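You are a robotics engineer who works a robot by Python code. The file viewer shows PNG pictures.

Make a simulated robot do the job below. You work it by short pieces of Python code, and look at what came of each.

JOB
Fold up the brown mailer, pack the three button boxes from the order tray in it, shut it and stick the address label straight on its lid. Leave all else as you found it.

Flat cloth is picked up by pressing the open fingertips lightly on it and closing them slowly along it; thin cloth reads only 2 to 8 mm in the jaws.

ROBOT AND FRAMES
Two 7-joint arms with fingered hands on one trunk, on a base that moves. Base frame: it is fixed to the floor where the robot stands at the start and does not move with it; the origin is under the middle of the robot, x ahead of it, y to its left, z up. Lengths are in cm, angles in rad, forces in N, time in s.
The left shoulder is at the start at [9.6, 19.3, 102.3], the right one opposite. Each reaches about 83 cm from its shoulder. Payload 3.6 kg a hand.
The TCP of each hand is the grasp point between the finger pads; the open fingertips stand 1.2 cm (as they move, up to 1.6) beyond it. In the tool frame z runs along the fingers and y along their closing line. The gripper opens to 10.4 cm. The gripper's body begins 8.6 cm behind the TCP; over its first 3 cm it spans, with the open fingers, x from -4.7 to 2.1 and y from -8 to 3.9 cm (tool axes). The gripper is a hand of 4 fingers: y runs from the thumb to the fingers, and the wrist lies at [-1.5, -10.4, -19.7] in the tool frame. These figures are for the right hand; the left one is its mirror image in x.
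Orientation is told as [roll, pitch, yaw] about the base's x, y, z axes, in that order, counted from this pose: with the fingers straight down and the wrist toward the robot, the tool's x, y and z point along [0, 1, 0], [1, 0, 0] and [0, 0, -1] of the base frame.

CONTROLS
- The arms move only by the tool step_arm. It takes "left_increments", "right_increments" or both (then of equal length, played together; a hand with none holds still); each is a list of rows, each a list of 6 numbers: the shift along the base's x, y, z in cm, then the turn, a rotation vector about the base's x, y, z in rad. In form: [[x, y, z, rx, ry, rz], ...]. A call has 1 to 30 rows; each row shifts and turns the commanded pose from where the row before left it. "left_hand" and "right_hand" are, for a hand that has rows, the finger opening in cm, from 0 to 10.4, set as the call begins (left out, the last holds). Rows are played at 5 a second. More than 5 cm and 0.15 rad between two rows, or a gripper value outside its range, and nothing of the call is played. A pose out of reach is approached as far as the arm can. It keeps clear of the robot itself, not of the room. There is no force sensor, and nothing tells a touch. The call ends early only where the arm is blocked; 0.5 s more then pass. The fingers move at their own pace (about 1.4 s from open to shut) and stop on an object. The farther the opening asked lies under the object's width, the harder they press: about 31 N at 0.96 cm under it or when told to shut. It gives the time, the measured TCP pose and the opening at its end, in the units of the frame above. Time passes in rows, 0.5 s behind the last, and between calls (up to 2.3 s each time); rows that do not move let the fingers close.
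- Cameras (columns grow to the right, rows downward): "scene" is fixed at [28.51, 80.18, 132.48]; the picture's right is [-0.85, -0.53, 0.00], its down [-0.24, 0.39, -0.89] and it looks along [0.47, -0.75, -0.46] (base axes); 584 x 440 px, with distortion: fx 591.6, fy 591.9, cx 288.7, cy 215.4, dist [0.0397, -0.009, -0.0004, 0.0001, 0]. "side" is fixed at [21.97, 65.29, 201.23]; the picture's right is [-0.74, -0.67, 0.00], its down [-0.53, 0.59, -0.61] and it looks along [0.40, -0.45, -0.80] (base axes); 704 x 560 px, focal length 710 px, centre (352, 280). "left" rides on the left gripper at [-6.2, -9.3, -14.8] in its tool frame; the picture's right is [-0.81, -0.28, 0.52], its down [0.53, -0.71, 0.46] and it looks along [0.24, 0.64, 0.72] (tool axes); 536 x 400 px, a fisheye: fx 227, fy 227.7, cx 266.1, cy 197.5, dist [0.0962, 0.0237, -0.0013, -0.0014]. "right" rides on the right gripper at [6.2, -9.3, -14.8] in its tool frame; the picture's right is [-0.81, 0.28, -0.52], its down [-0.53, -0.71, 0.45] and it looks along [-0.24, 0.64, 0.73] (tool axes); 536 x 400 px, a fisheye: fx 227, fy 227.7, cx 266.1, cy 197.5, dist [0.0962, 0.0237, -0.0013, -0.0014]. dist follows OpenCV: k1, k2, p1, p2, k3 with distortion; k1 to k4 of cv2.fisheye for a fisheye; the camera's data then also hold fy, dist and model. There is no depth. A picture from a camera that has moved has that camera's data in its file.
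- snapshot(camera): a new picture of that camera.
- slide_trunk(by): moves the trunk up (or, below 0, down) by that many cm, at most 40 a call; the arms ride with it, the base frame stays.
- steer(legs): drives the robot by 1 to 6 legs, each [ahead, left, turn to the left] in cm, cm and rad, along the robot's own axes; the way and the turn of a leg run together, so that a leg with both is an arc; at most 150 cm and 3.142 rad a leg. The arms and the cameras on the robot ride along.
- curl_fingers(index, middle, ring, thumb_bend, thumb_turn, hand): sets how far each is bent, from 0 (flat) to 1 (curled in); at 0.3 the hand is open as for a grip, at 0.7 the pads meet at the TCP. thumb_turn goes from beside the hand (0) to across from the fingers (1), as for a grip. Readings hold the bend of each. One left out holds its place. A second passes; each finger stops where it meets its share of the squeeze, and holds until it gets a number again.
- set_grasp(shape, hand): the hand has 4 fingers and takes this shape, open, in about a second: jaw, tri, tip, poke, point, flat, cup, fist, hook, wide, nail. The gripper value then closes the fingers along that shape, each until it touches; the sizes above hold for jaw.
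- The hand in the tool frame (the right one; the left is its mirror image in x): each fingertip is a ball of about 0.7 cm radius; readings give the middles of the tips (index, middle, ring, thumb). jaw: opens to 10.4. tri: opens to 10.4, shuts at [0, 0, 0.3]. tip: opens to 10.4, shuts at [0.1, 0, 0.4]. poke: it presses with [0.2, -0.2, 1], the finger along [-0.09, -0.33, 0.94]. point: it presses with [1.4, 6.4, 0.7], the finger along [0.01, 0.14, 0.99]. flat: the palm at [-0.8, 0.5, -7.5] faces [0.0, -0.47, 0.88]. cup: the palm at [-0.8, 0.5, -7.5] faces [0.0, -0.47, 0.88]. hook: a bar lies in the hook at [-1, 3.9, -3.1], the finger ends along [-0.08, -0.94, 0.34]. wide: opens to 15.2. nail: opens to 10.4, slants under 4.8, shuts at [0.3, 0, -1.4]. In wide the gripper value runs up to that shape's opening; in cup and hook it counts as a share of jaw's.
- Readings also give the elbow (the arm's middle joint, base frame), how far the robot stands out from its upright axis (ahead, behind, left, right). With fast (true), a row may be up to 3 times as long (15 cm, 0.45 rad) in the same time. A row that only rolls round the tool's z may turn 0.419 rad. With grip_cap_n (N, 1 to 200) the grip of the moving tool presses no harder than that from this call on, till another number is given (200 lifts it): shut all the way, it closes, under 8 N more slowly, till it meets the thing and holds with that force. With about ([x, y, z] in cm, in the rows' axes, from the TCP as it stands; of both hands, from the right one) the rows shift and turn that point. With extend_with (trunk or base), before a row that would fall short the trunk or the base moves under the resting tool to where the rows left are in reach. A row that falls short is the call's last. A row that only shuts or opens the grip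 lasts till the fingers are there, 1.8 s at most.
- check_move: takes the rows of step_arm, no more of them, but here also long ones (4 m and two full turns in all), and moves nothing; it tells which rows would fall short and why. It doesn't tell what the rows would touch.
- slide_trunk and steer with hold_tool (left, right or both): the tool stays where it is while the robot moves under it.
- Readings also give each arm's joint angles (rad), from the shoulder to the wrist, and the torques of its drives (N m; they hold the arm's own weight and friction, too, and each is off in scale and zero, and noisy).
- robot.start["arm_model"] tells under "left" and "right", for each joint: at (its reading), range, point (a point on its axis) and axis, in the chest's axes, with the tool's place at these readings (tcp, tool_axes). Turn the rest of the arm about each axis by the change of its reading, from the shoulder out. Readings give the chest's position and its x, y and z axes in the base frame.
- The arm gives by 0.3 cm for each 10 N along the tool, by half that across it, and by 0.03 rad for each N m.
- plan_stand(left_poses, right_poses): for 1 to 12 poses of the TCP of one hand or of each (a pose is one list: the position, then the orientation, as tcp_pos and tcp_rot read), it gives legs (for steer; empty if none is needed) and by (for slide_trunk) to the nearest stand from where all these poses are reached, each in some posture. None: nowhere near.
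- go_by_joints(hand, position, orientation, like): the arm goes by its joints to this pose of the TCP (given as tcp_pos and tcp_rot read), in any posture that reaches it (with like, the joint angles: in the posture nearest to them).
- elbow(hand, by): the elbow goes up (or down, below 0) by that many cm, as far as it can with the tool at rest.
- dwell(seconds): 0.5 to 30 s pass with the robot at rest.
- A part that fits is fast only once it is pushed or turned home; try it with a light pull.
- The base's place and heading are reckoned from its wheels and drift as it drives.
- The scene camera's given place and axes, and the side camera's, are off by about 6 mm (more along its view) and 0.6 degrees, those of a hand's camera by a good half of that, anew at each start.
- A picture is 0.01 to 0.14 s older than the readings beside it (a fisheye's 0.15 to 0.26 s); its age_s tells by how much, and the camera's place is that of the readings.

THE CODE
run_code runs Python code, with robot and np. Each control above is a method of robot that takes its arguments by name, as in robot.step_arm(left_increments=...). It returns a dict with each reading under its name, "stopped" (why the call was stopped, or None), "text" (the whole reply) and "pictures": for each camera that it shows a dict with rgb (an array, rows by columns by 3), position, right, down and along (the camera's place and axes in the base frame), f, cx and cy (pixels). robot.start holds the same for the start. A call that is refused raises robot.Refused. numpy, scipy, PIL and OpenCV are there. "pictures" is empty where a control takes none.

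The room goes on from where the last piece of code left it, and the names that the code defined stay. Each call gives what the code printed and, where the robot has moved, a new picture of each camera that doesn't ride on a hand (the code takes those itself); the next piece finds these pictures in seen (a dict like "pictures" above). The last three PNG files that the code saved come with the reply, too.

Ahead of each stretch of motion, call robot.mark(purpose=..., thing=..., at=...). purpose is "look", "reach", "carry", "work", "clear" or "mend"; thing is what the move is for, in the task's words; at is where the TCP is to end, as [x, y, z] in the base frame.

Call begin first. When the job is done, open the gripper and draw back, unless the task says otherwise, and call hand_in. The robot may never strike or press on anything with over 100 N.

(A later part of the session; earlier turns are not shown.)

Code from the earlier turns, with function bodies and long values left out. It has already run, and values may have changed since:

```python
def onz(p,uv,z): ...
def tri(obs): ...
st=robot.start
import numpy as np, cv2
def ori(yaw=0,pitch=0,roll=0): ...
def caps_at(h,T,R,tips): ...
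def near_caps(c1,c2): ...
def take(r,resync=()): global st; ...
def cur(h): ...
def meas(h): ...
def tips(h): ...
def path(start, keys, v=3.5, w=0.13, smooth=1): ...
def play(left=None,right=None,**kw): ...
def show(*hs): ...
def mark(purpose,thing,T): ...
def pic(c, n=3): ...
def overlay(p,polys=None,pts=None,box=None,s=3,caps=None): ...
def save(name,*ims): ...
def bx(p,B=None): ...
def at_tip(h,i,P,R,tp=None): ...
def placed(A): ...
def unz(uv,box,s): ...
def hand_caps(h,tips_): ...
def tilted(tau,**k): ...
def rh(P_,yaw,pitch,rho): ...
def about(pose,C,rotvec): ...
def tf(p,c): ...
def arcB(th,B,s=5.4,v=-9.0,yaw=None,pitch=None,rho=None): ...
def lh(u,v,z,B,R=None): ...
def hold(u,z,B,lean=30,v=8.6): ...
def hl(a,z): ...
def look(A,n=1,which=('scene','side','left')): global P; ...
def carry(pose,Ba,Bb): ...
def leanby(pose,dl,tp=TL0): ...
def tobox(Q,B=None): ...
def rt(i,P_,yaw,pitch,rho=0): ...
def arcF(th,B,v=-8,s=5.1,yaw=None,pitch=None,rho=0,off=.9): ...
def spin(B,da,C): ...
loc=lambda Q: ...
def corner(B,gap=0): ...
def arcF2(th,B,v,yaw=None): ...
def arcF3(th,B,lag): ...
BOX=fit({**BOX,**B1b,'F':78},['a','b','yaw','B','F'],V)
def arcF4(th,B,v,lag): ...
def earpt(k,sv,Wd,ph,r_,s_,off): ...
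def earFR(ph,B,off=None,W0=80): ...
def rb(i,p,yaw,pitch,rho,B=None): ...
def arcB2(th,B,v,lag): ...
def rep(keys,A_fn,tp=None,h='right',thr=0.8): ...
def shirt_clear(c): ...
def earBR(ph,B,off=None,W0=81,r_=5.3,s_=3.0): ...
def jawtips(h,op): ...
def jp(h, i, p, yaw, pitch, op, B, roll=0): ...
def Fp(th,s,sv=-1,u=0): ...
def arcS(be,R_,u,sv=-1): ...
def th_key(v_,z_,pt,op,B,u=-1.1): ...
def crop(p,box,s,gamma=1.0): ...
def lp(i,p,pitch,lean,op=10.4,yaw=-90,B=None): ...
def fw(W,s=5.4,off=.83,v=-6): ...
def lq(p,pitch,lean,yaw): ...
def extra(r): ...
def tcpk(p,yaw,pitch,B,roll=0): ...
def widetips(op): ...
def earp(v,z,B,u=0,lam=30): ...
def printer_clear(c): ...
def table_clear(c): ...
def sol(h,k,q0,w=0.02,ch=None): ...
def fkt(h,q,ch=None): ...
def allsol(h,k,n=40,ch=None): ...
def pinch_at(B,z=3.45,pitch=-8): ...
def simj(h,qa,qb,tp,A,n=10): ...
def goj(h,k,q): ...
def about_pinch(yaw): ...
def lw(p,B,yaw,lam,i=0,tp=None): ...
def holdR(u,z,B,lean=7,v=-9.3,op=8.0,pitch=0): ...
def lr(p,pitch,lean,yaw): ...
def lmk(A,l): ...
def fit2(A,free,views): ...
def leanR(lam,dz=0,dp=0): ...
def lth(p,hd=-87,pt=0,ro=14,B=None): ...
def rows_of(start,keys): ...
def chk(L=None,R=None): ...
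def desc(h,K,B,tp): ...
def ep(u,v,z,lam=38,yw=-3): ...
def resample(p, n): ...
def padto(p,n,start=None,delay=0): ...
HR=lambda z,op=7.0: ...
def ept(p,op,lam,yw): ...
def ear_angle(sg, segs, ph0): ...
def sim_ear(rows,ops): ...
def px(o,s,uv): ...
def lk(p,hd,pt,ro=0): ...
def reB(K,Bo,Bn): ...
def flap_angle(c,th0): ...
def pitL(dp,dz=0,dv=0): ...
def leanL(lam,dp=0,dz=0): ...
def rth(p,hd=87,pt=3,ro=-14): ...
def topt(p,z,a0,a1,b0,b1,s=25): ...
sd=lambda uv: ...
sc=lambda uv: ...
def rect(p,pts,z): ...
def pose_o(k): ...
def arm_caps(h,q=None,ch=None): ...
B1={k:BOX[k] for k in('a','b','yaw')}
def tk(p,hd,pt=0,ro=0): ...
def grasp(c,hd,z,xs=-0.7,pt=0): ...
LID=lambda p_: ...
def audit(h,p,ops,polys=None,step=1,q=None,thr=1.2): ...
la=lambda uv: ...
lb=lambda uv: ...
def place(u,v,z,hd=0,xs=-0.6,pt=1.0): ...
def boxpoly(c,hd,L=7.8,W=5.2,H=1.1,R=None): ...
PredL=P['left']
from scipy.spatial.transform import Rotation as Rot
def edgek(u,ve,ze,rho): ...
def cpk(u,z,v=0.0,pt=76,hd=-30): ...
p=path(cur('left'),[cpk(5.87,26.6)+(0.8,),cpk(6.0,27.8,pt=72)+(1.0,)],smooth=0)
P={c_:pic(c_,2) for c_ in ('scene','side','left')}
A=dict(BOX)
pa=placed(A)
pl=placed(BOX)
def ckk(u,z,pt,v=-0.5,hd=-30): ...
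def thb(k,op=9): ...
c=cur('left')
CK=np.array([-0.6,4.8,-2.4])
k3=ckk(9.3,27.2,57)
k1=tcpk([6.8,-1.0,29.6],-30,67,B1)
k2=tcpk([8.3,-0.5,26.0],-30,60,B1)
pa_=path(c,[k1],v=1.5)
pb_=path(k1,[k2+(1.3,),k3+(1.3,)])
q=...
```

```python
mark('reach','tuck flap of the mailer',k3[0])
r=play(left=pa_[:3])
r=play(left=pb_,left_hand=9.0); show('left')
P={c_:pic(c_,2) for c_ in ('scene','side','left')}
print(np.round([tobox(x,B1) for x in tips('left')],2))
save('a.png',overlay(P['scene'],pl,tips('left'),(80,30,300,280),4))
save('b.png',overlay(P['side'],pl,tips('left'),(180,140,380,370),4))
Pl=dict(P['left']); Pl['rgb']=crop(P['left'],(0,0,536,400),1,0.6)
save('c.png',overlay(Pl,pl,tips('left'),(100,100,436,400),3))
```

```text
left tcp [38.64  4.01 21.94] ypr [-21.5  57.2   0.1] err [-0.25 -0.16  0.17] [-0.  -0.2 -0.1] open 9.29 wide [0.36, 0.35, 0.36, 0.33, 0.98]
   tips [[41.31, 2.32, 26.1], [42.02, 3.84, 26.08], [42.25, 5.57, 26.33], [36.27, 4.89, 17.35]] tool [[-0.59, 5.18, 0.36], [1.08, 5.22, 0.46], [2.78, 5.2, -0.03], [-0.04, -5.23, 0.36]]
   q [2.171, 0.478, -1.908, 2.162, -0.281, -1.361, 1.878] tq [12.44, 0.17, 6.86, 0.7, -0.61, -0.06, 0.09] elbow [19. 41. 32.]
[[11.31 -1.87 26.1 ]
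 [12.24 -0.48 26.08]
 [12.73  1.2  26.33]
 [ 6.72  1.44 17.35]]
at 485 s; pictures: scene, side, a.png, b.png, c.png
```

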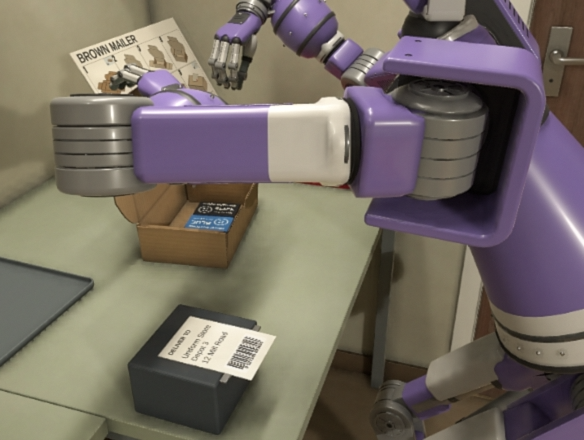

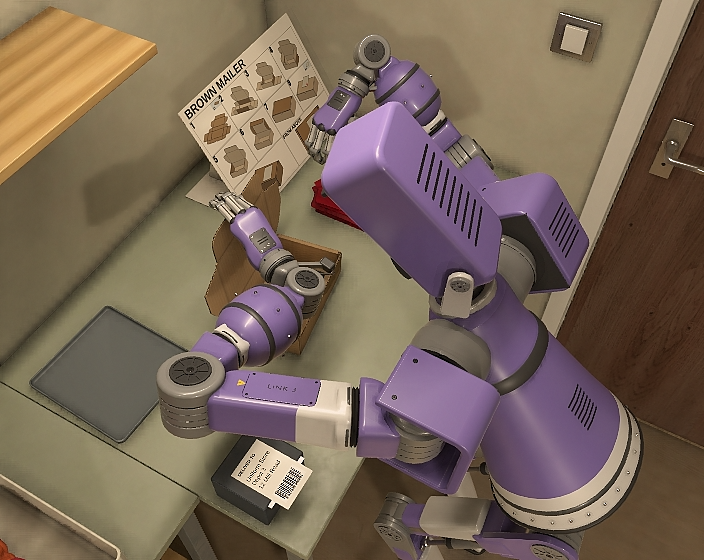

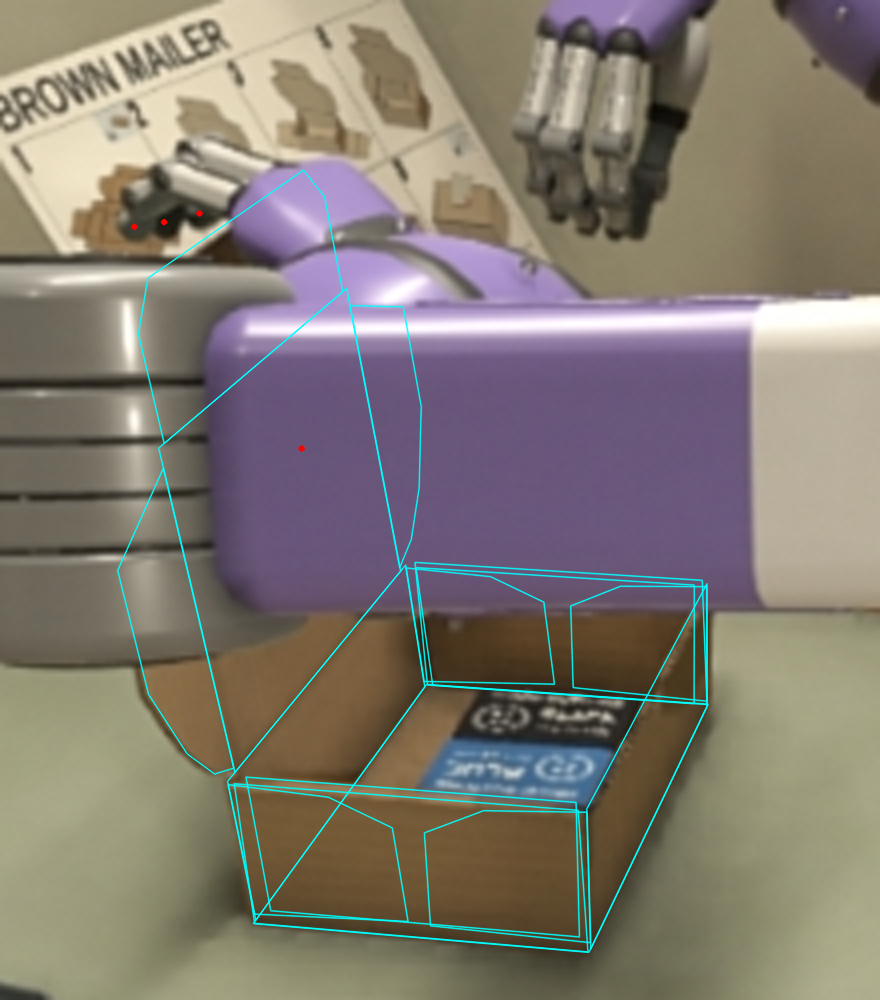

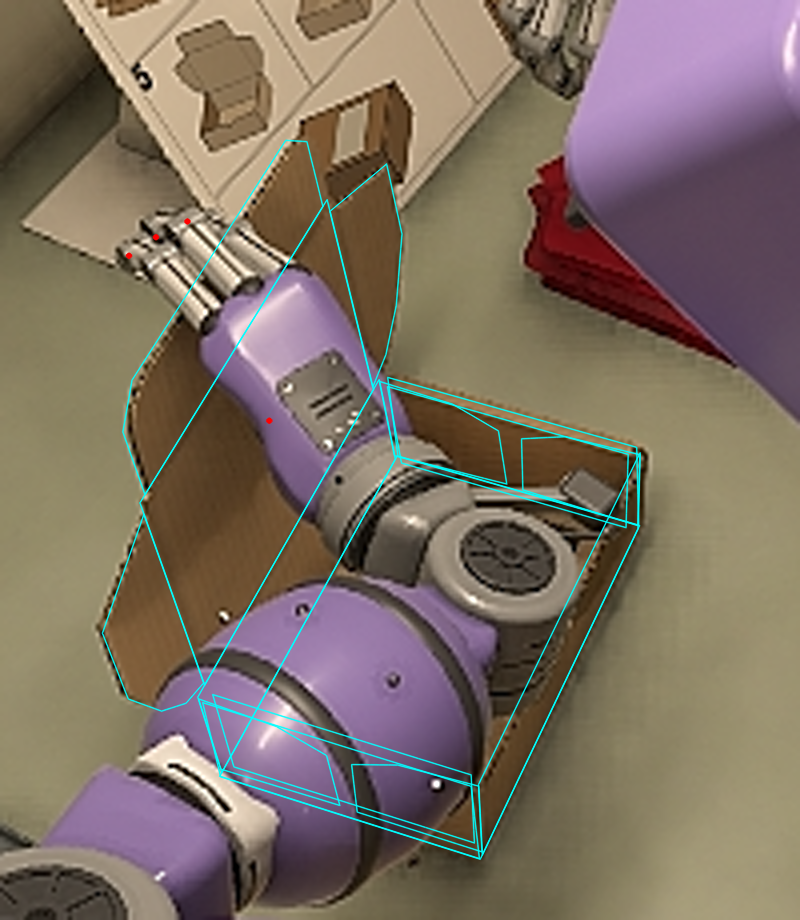

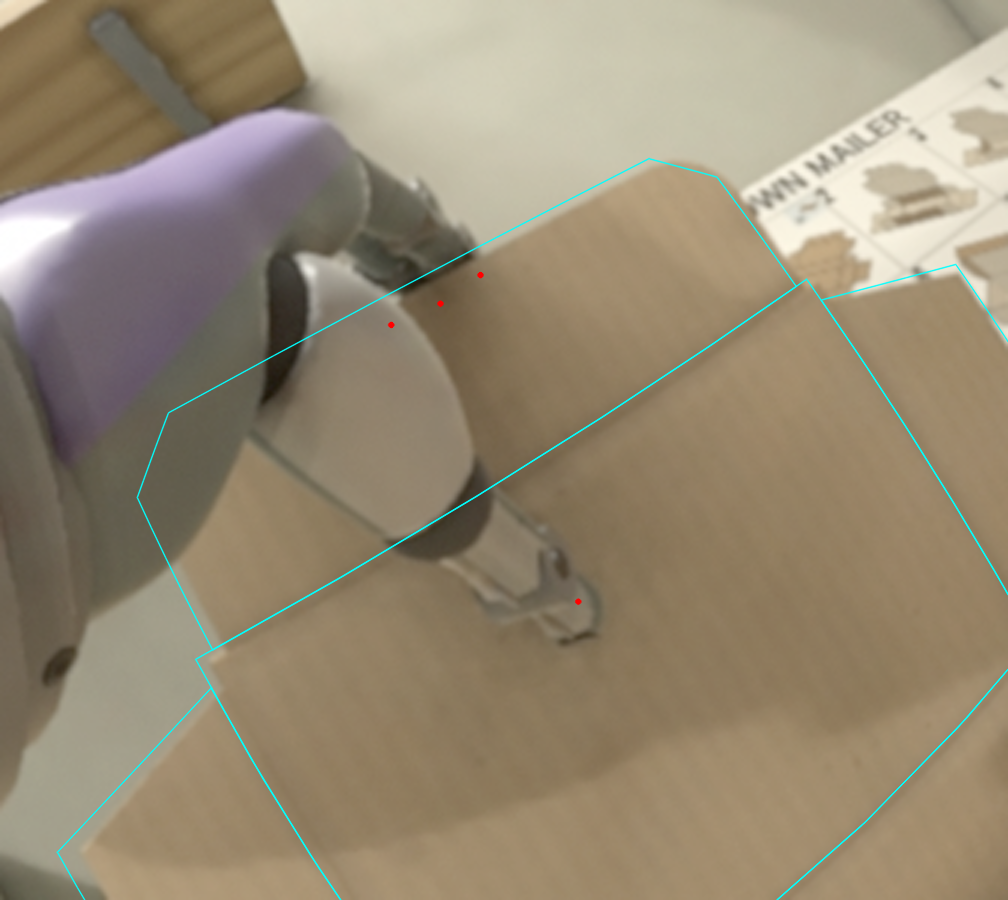

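```python
mark('work','tuck flap of the mailer',ckk(3.25,22.8,76)[0])
p=path(cur('left'),[ckk(9.25,26.3,61)+(0.7,),ckk(8.35,26.0,68)+(0.6,),ckk(7.1,25.65,76)+(0.6,)],w=0.07,smooth=0); print(len(p))
r=play(left=p); show('left')
P={c_:pic(c_,2) for c_ in ('scene','side','left')}
print(np.round([tobox(x,B1) for x in tips('left')],2))
A=dict(BOX); A.update(lid=-2,tuck=25); pa=placed(A)
save('b.png',overlay(P['side'],pa,tips('left'),(180,140,380,370),4))
Pl=dict(P['left']); Pl['rgb']=crop(P['left'],(0,0,536,400),1,0.6)
save('c.png',overlay(Pl,pa,tips('left'),(100,100,436,400),3))
```

```text
6
left tcp [38.01  3.14 21.09] ypr [-20.5  76.2  -0.9] err [-0.36 -0.05  0.78] [-0.3 -0.1 -0.1] open 4.59 wide [0.4, 0.43, 0.41, 0.66, 1.0]
   tips [[39.18, 2.13, 25.36], [39.7, 3.72, 25.06], [40.06, 5.27, 25.54], [38.02, 3.01, 19.19]] tool [[-0.52, 4.49, 0.4], [1.15, 4.18, 0.38], [2.72, 4.6, 0.04], [-0.1, -1.83, 0.51]]
   q [2.004, 0.398, -2.002, 2.028, -0.782, -1.525, 2.002] tq [7.26, 0.44, 1.52, 0.98, 1.1, 0.85, -0.2] elbow [20. 39. 27.]
[[ 9.18 -1.73 25.36]
 [ 9.93 -0.24 25.06]
 [10.52  1.23 25.54]
 [ 8.16 -0.69 19.19]]
at 487 s; pictures: scene, side, b.png, c.png
```

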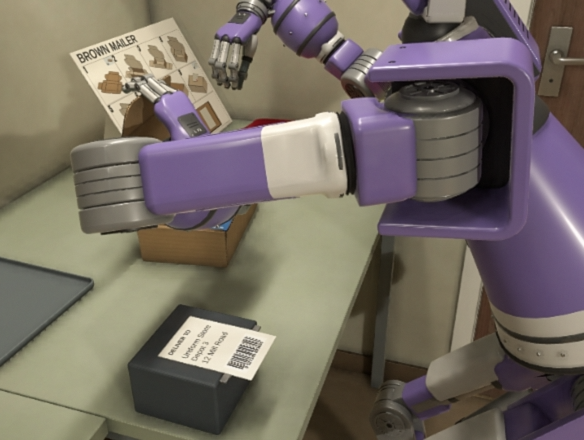

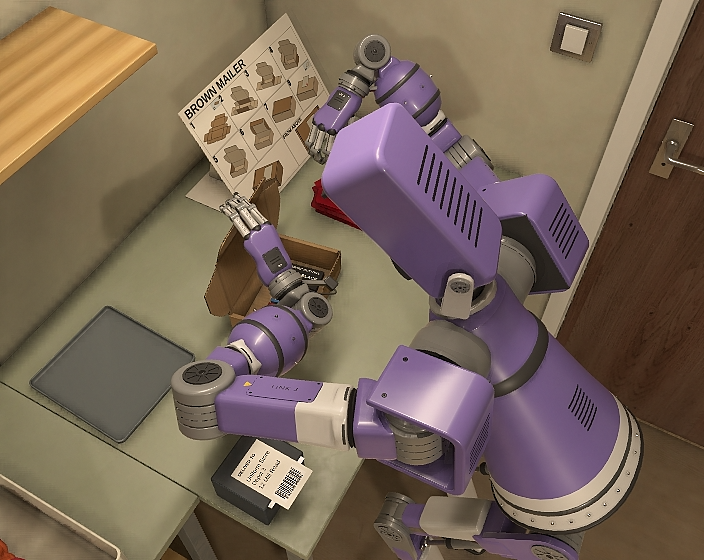

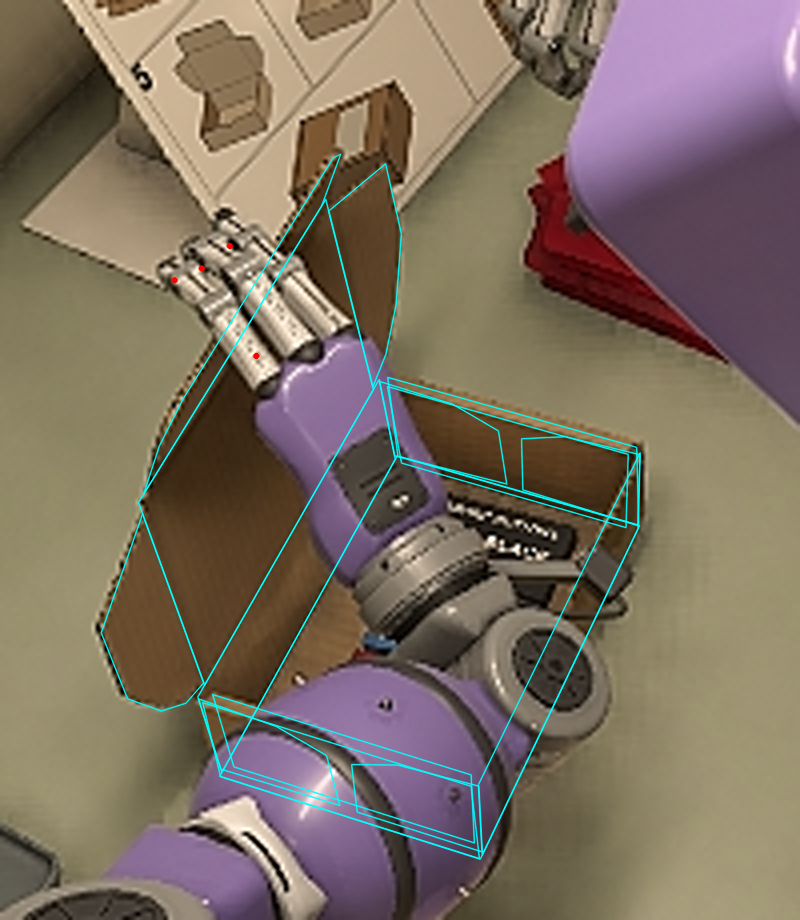

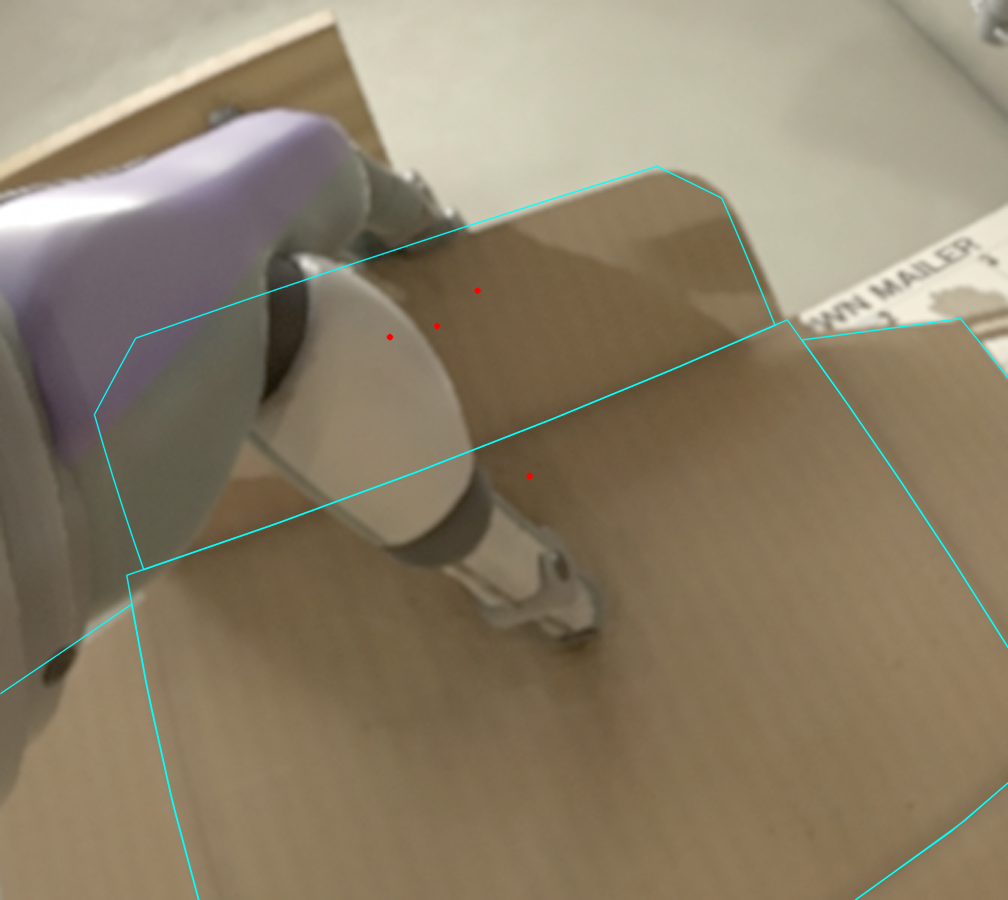

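```python
r=robot.snapshot(camera='left')
print(r['text'][:1500])
print([k for k in r.keys()])
P={c_:pic(c_,1) for c_ in ('scene','side','left')}
Pl=dict(P['left']); Pl['rgb']=crop(P['left'],(0,0,536,400),1,0.6)
save('c.png',overlay(Pl,pa,tips('left'),(100,100,436,400),3))
save('a.png',crop(P['scene'],(90,50,260,200),6,0.6))
```

```text
taken
['stopped', 'text', 'taken', 'pictures']
at 487 s; pictures: c.png, a.png
```

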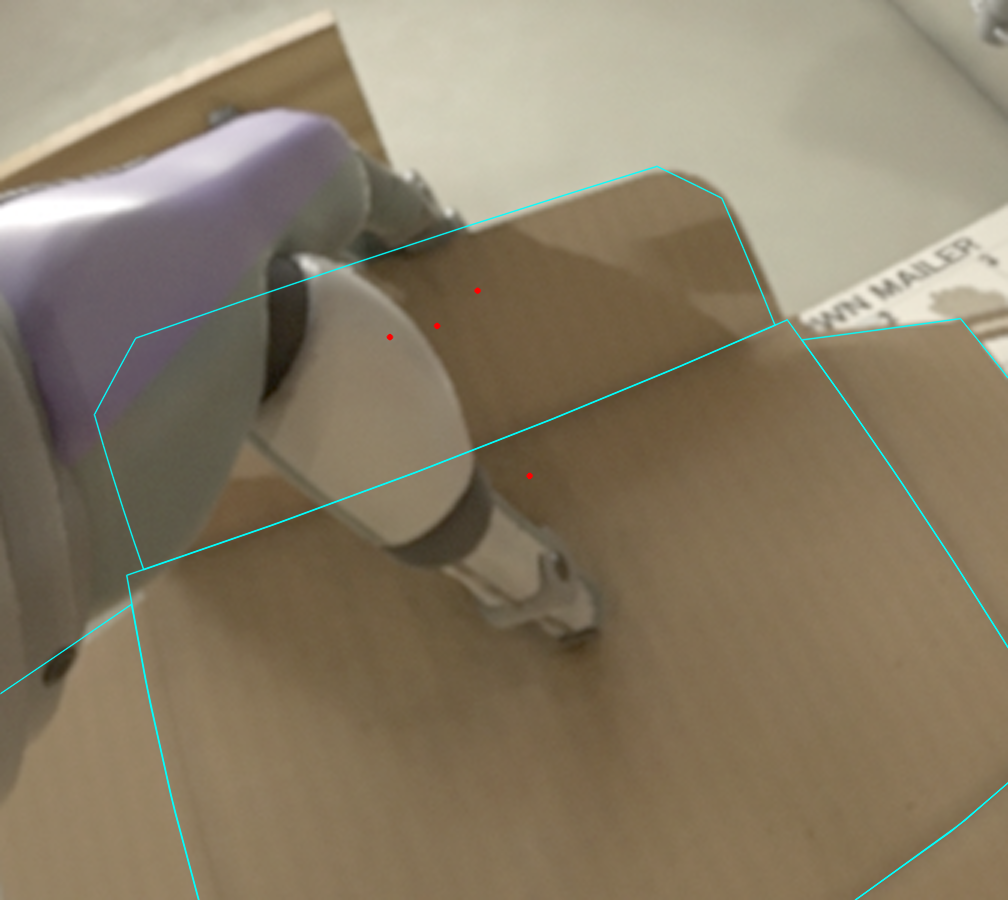

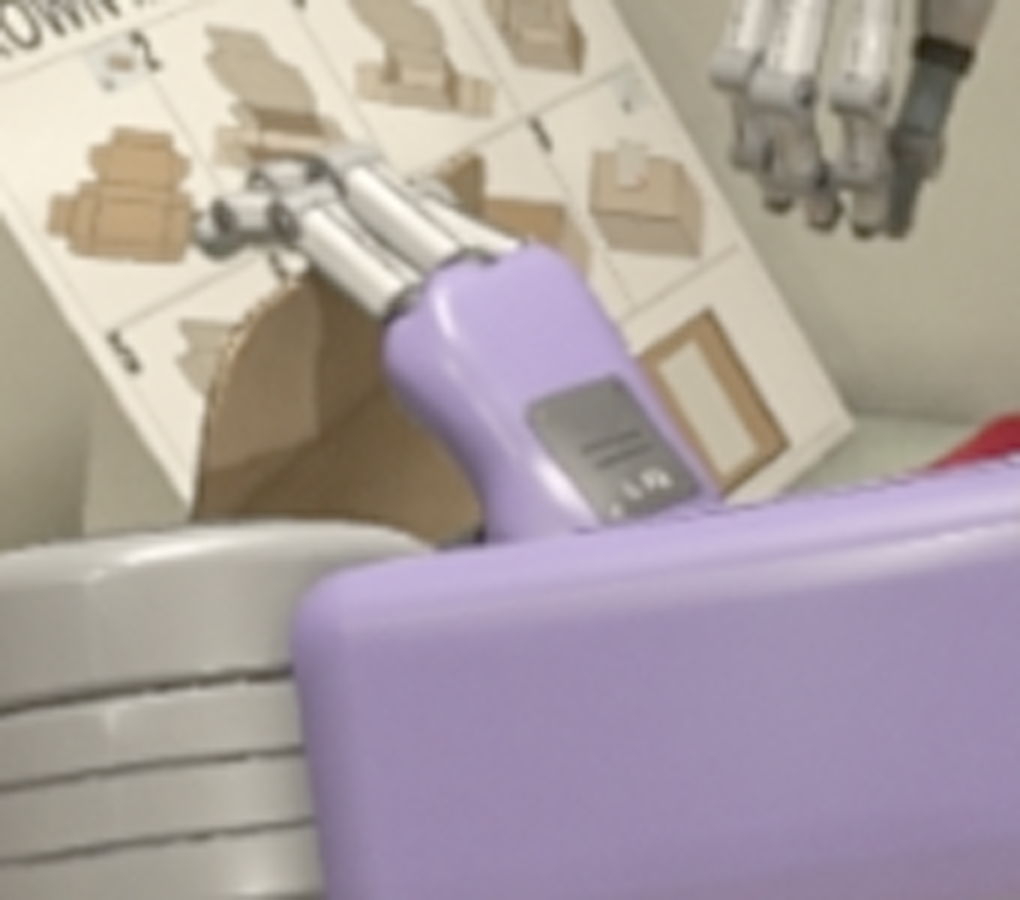

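```python
r=robot.dwell(seconds=0.5); take(r); show('left')
print(np.round([tobox(x,B1) for x in tips('left')],2))
P={c_:pic(c_,1) for c_ in ('scene','side','left')}
Pl=dict(P['left']); Pl['rgb']=crop(P['left'],(0,0,536,400),1,0.6)
save('c.png',overlay(Pl,pa,tips('left'),(100,100,436,400),3))
save('a.png',overlay(P['scene'],pa,tips('left'),(90,50,260,200),6))
```

```text
left tcp [38.02  3.14 21.06] ypr [-20.4  76.4  -0.9] err [-0.35 -0.05  0.75] [-0.4 -0.3 -0. ] open 9.18 wide [0.35, 0.35, 0.36, 0.34, 0.98]
   tips [[39.35, 2.05, 26.28], [39.89, 3.54, 25.96], [40.19, 5.3, 26.07], [37.16, 3.49, 15.93]] tool [[-0.55, 5.45, 0.37], [1.03, 5.14, 0.41], [2.78, 5.17, 0.03], [0.03, -5.21, 0.3]]
   q [2.004, 0.398, -2.004, 2.025, -0.787, -1.527, 2.004] tq [7.78, 0.73, 1.76, 1.66, 1.26, 0.97, -0.3] elbow [20. 39. 27.]
[[ 9.33 -1.84 26.28]
 [10.09 -0.45 25.96]
 [10.66  1.24 26.07]
 [ 7.38 -0.08 15.93]]
at 488 s; pictures: scene, side, c.png, a.png
```

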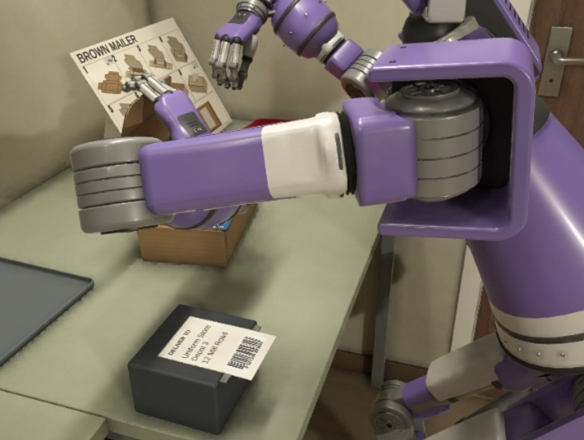

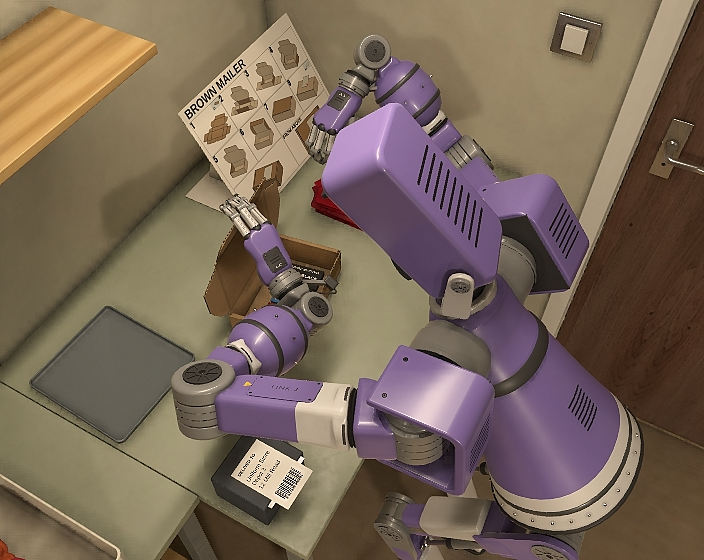

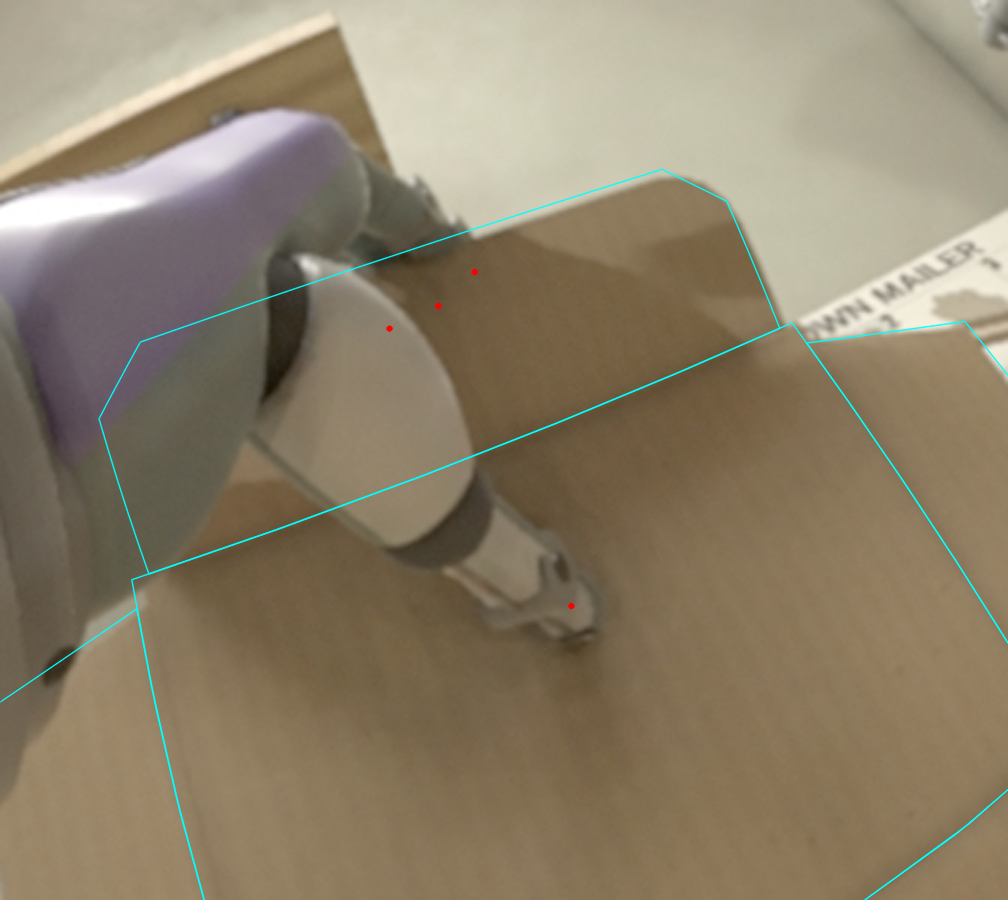

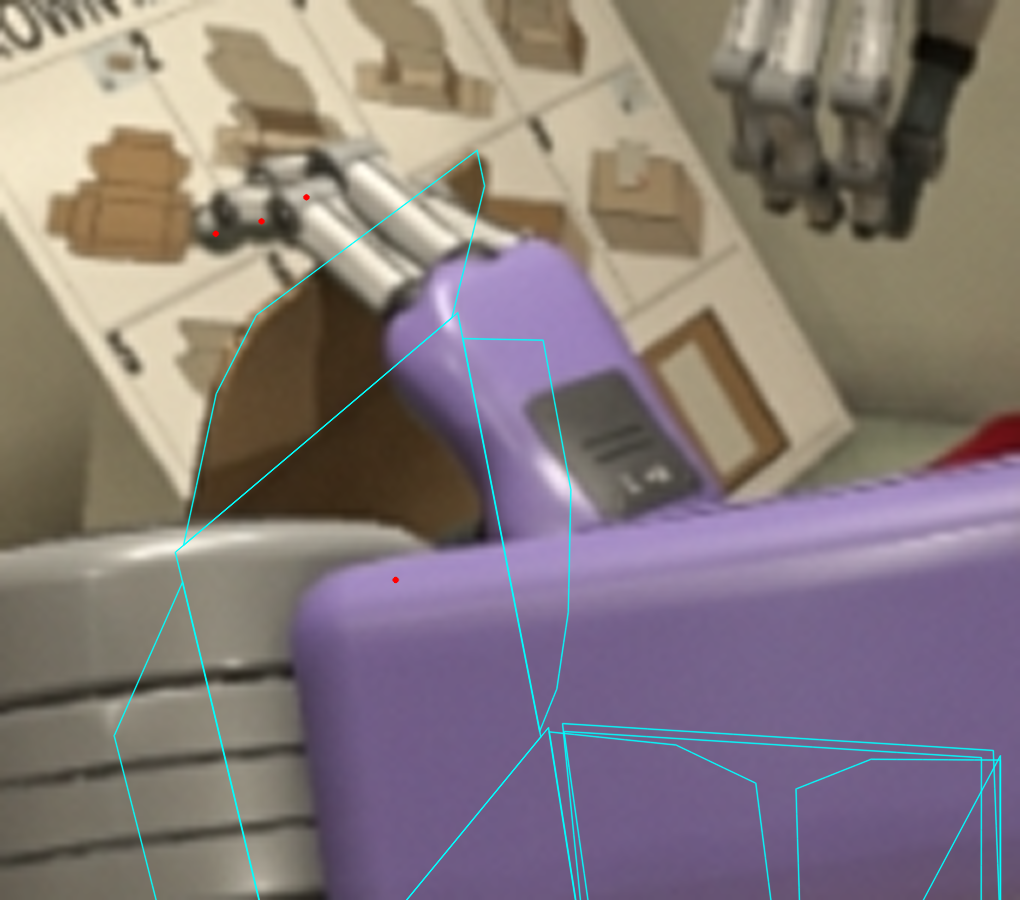

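```python
show('right')
TR7=jawtips('right',7)
def rtip(i,p,hd,pt,ro=0,tp=None): return at_tip('right',i,bx(p,B1),ori(hd+B1['yaw'],pt,ro),TR7 if tp is None else tp)
c=cur('right')
keys=[rtip(3,[-3.5,-14,11.5],48,40),rtip(3,[-3.8,-10.9,8.8],42,45)+(1.5,)]
p=path(c,keys,v=3.0); print(len(p))
q=audit('right',p,[2,3.5,5,6.5]+[7]*20,pa)
lc=caps_at('left',*meas('left'),st['left_fingertips'])+arm_caps('left')
print(near_caps(lc,caps_at('right',p[-1][0],p[-1][1],TR7)+arm_caps('right',q)))
print(chk(None,p))
save('a.png',overlay(P['side'],pa,None,(260,215,360,360),7))
save('b.png',overlay(P['scene'],pa,None,(125,200,275,280),7))
```

```text
right tcp [ 32.46 -20.37  20.81] ypr [81.3 15.6 -0.4] err [0.16 0.   0.07] [-0.1 -0.   0. ] open 0.95 jaw [0.66, 0.66, 0.66, 0.66, 1.0]
   tips [[32.05, -19.08, 20.77], [33.75, -19.26, 20.8], [35.4, -19.45, 21.17], [32.28, -21.49, 20.15]] tool [[0.6, 1.16, 0.36], [-1.11, 1.24, 0.37], [-2.77, 1.4, 0.04], [0.01, -1.27, 0.33]]
   q [1.433, 0.85, -0.131, 1.407, 1.808, -1.89, -0.965] tq [11.85, 4.57, 2.91, 3.72, 0.55, 0.56, 0.03] elbow [  8. -32.  21.]
10
0 [ 32.2 -19.8  20.4] {} (np.float64(9.7), 'elbow') elb [  7. -32.  20.] [ 1.39  0.85 -0.1   1.44  1.82 -1.85 -0.95] 0.0
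1 [ 31.9 -18.2  19.5] {} (np.float64(7.7), 'elbow') elb [  5. -32.  18.] [ 1.26  0.84 -0.02  1.55  1.82 -1.75 -0.9 ] 0.0
2 [ 31.5 -15.9  18.2] {} (np.float64(5.5), 'elbow') elb [  3. -32.  15.] [ 1.09  0.81  0.08  1.69  1.81 -1.62 -0.84] 0.0
3 [ 31.1 -13.7  17. ] {} (np.float64(4.1), 'elbow') elb [  1. -31.  12.] [ 0.95  0.75  0.17  1.82  1.77 -1.49 -0.79] 0.0
4 [ 30.6 -11.5  15.7] {} (np.float64(4.0), 'elbow') elb [ -1. -29.   9.] [ 0.81  0.67  0.24  1.93  1.71 -1.38 -0.75] 0.0
5 [30.3 -9.6 14.6] {} (np.float64(4.1), 'fore') elb [ -3. -27.   7.] [ 0.71  0.59  0.27  2.02  1.65 -1.28 -0.73] 0.0
6 [30.  -8.4 13.6] {} (np.float64(3.7), 'fore') elb [ -5. -25.   6.] [ 0.64  0.53  0.29  2.08  1.6  -1.22 -0.73] 0.0
7 [29.8 -7.6 12.8] {} (np.float64(3.1), 'bulge') elb [ -6. -24.   5.] [ 0.59  0.48  0.29  2.11  1.56 -1.17 -0.74] 0.0
8 [29.6 -6.9 12.2] {} (np.float64(2.3), 'bulge') elb [ -7. -23.   4.] [ 0.56  0.44  0.29  2.14  1.54 -1.14 -0.76] 0.0
9 [29.6 -6.7 12. ] {} (np.float64(2.0), 'bulge') elb [ -8. -23.   4.] [ 0.55  0.43  0.29  2.14  1.53 -1.13 -0.76] 0.0
<string>:92: RuntimeWarning: invalid value encountered in divide
(7.7, 'thumb2', 'index2')
['every row is in reach']
at 488 s; pictures: scene, side, a.png, b.png
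```

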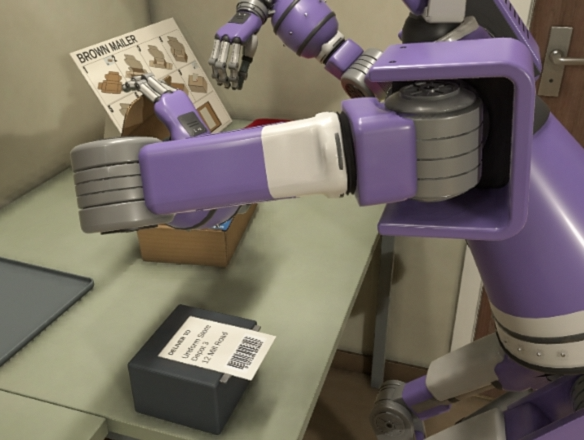

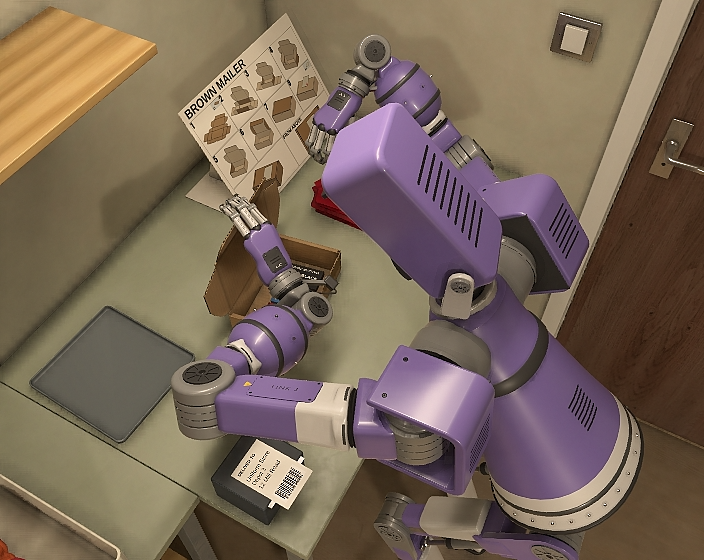

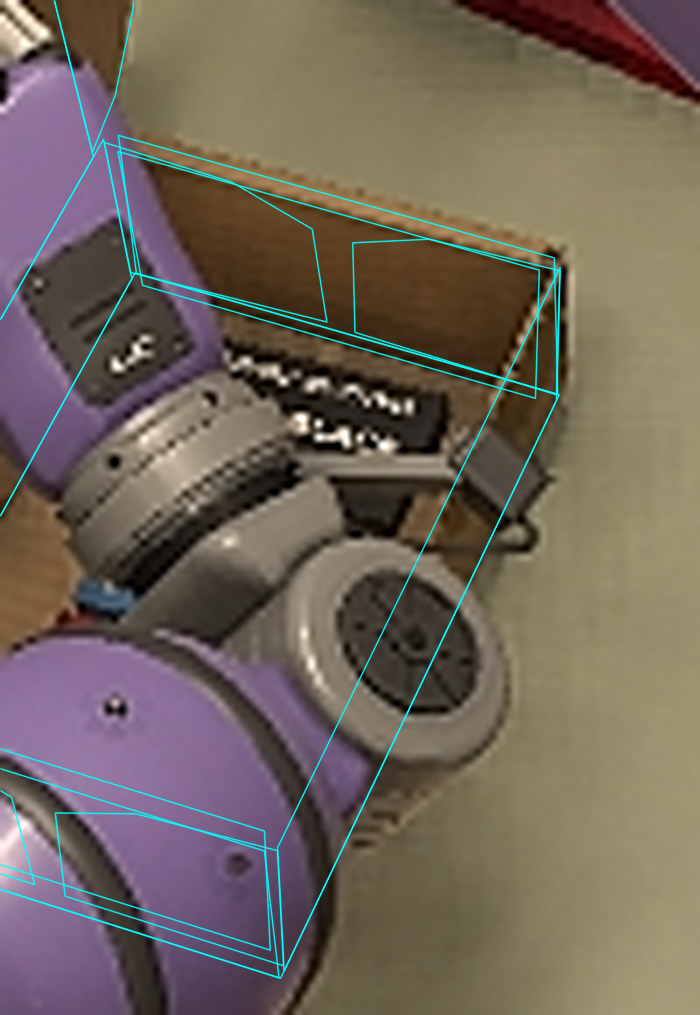

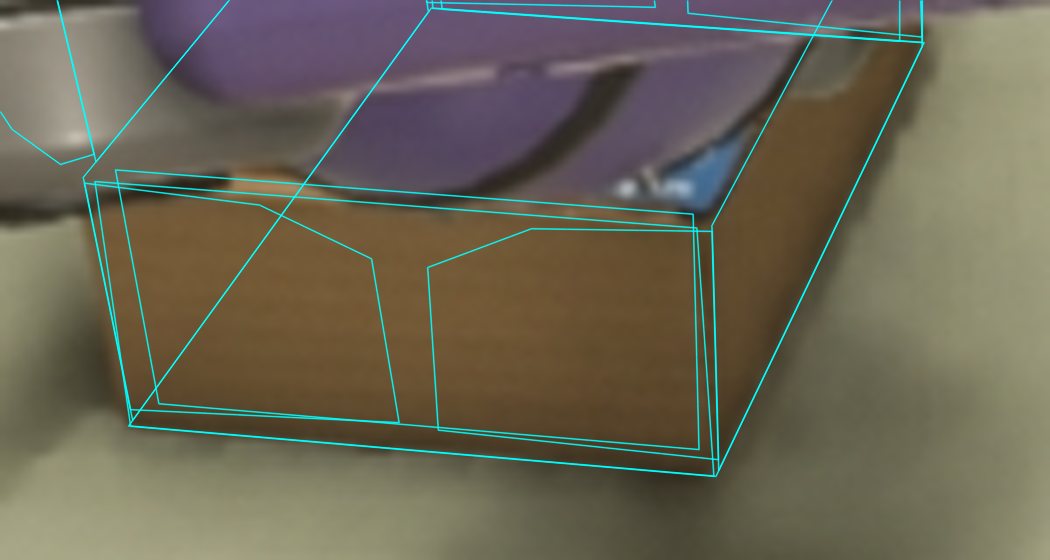

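```python
print('wall',np.round(onz(P['scene'],[(235,121),(262,122)],0),1), np.round(onz(PredL,px((100,60),3,[(760,0),(1090,0),(1140,30)]),0),1))
print(tri([(P['scene'],(552,55)),(P['side'],(667,143))]))
def swivel(h,k,q,dz):
    # null-space step that raises the elbow by dz
    q=sol(h,k,q)[0]
    for _ in range(int(abs(dz))*2):
        T,R,pts=fkt(h,q); J=np.zeros((6,7)); e=np.zeros(7)
        for j in range(7):
            d=q.copy(); d[j]+=1e-4; T2,R2,p2=fkt(h,d); J[:3,j]=(T2-T)/1e-4; J[3:,j]=Rot.from_matrix(R2@R.T).as_rotvec()/1e-4*30; e[j]=(p2[3][2]-pts[3][2])/1e-4
        n=np.linalg.svd(J)[2][-1]; g=e@n
        if abs(g)<1: break
        q=sol(h,k,q+n*np.clip(np.sign(dz)*0.5/g,-0.08,0.08))[0]
    return q
q0=np.array(st['right_joint angles'])
for dz in (6,10,14):
    q=swivel('right',c,q0,dz); print(dz,np.round(q,2),np.round(fkt('right',q)[2][3]),np.round(fkt('right',q)[2][5]))
    q=audit('right',p,7,pa,step=4,q=q)
```

```text
wall [[ 48.4 -55.5  -0. ]
 [ 41.2 -56.9   0. ]] [[ 10.7 -18.2   0. ]
 [  0.4  -6.6   0. ]
 [  0.3  -3.8   0. ]]
(array([-27.02298755, -56.62907901,  21.91722055]), [array([-0.3, -0.1]), array([0.3, 0.1])])
6 [ 1.64  1.12 -0.68  1.4   2.14 -1.6  -1.09] [  4. -36.  27.] [ 31. -36.  37.]
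0 [ 32.2 -19.8  20.4] {} (np.float64(14.1), 'thumb2') elb [  4. -37.  26.] [ 1.6   1.14 -0.67  1.44  2.16 -1.55 -1.09] 0.0
4 [ 30.6 -11.5  15.7] {} (np.float64(10.8), 'thumb2') elb [ -5. -40.  27.] [ 1.07  1.4  -0.61  1.93  2.5  -0.68 -1.21] 0.0
8 [29.6 -6.9 12.2] {} (np.float64(9.8), 'wrist') elb [ -7. -39.  24.] [ 0.65  1.35 -0.42  2.14  2.74 -0.25 -1.57] 0.0
9 [29.6 -6.7 12. ] {} (np.float64(9.4), 'wrist') elb [ -7. -39.  24.] [ 0.63  1.34 -0.4   2.14  2.75 -0.23 -1.58] 0.0
10 [ 1.94  1.21 -1.15  1.4   2.32 -1.47 -1.19] [  3. -37.  30.] [ 31. -36.  37.]
0 [ 32.2 -19.8  20.4] {} (np.float64(14.1), 'thumb2') elb [  3. -38.  30.] [ 1.92  1.23 -1.15  1.44  2.34 -1.42 -1.19] 0.0
4 [ 30.6 -11.5  15.7] {} (np.float64(10.8), 'thumb2') elb [ -5. -40.  30.] [ 1.61  1.46 -1.21  1.93  2.67 -0.62 -1.35] 0.0
8 [29.6 -6.9 12.2] {} (np.float64(9.8), 'wrist') elb [ -7. -39.  25.] [ 0.69  1.37 -0.47  2.14  2.83 -0.24 -1.65] 0.0
9 [29.6 -6.7 12. ] {} (np.float64(9.4), 'wrist') elb [ -7. -39.  24.] [ 0.66  1.35 -0.45  2.14  2.83 -0.23 -1.66] 0.0
14 [ 2.3   1.23 -1.64  1.4   2.49 -1.38 -1.29] [  3. -38.  34.] [ 31. -36.  37.]
0 [ 32.2 -19.8  20.4] {} (np.float64(14.1), 'thumb2') elb [  2. -38.  33.] [ 2.28  1.25 -1.64  1.44  2.5  -1.34 -1.29] 0.0
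4 [ 30.6 -11.5  15.7] {} (np.float64(10.8), 'thumb2') elb [ -4. -40.  31.] [ 2.06  1.47 -1.69  1.93  2.77 -0.6  -1.43] 0.0
8 [29.6 -6.9 12.2] {} (np.float64(9.8), 'wrist') elb [ -7. -39.  25.] [ 0.69  1.37 -0.47  2.14  2.83 -0.24 -1.65] 0.0
9 [29.6 -6.7 12. ] {} (np.float64(9.4), 'wrist') elb [ -7. -39.  24.] [ 0.66  1.35 -0.45  2.14  2.83 -0.23 -1.66] 0.0
at 488 s; pictures: none, as the robot has not moved
```

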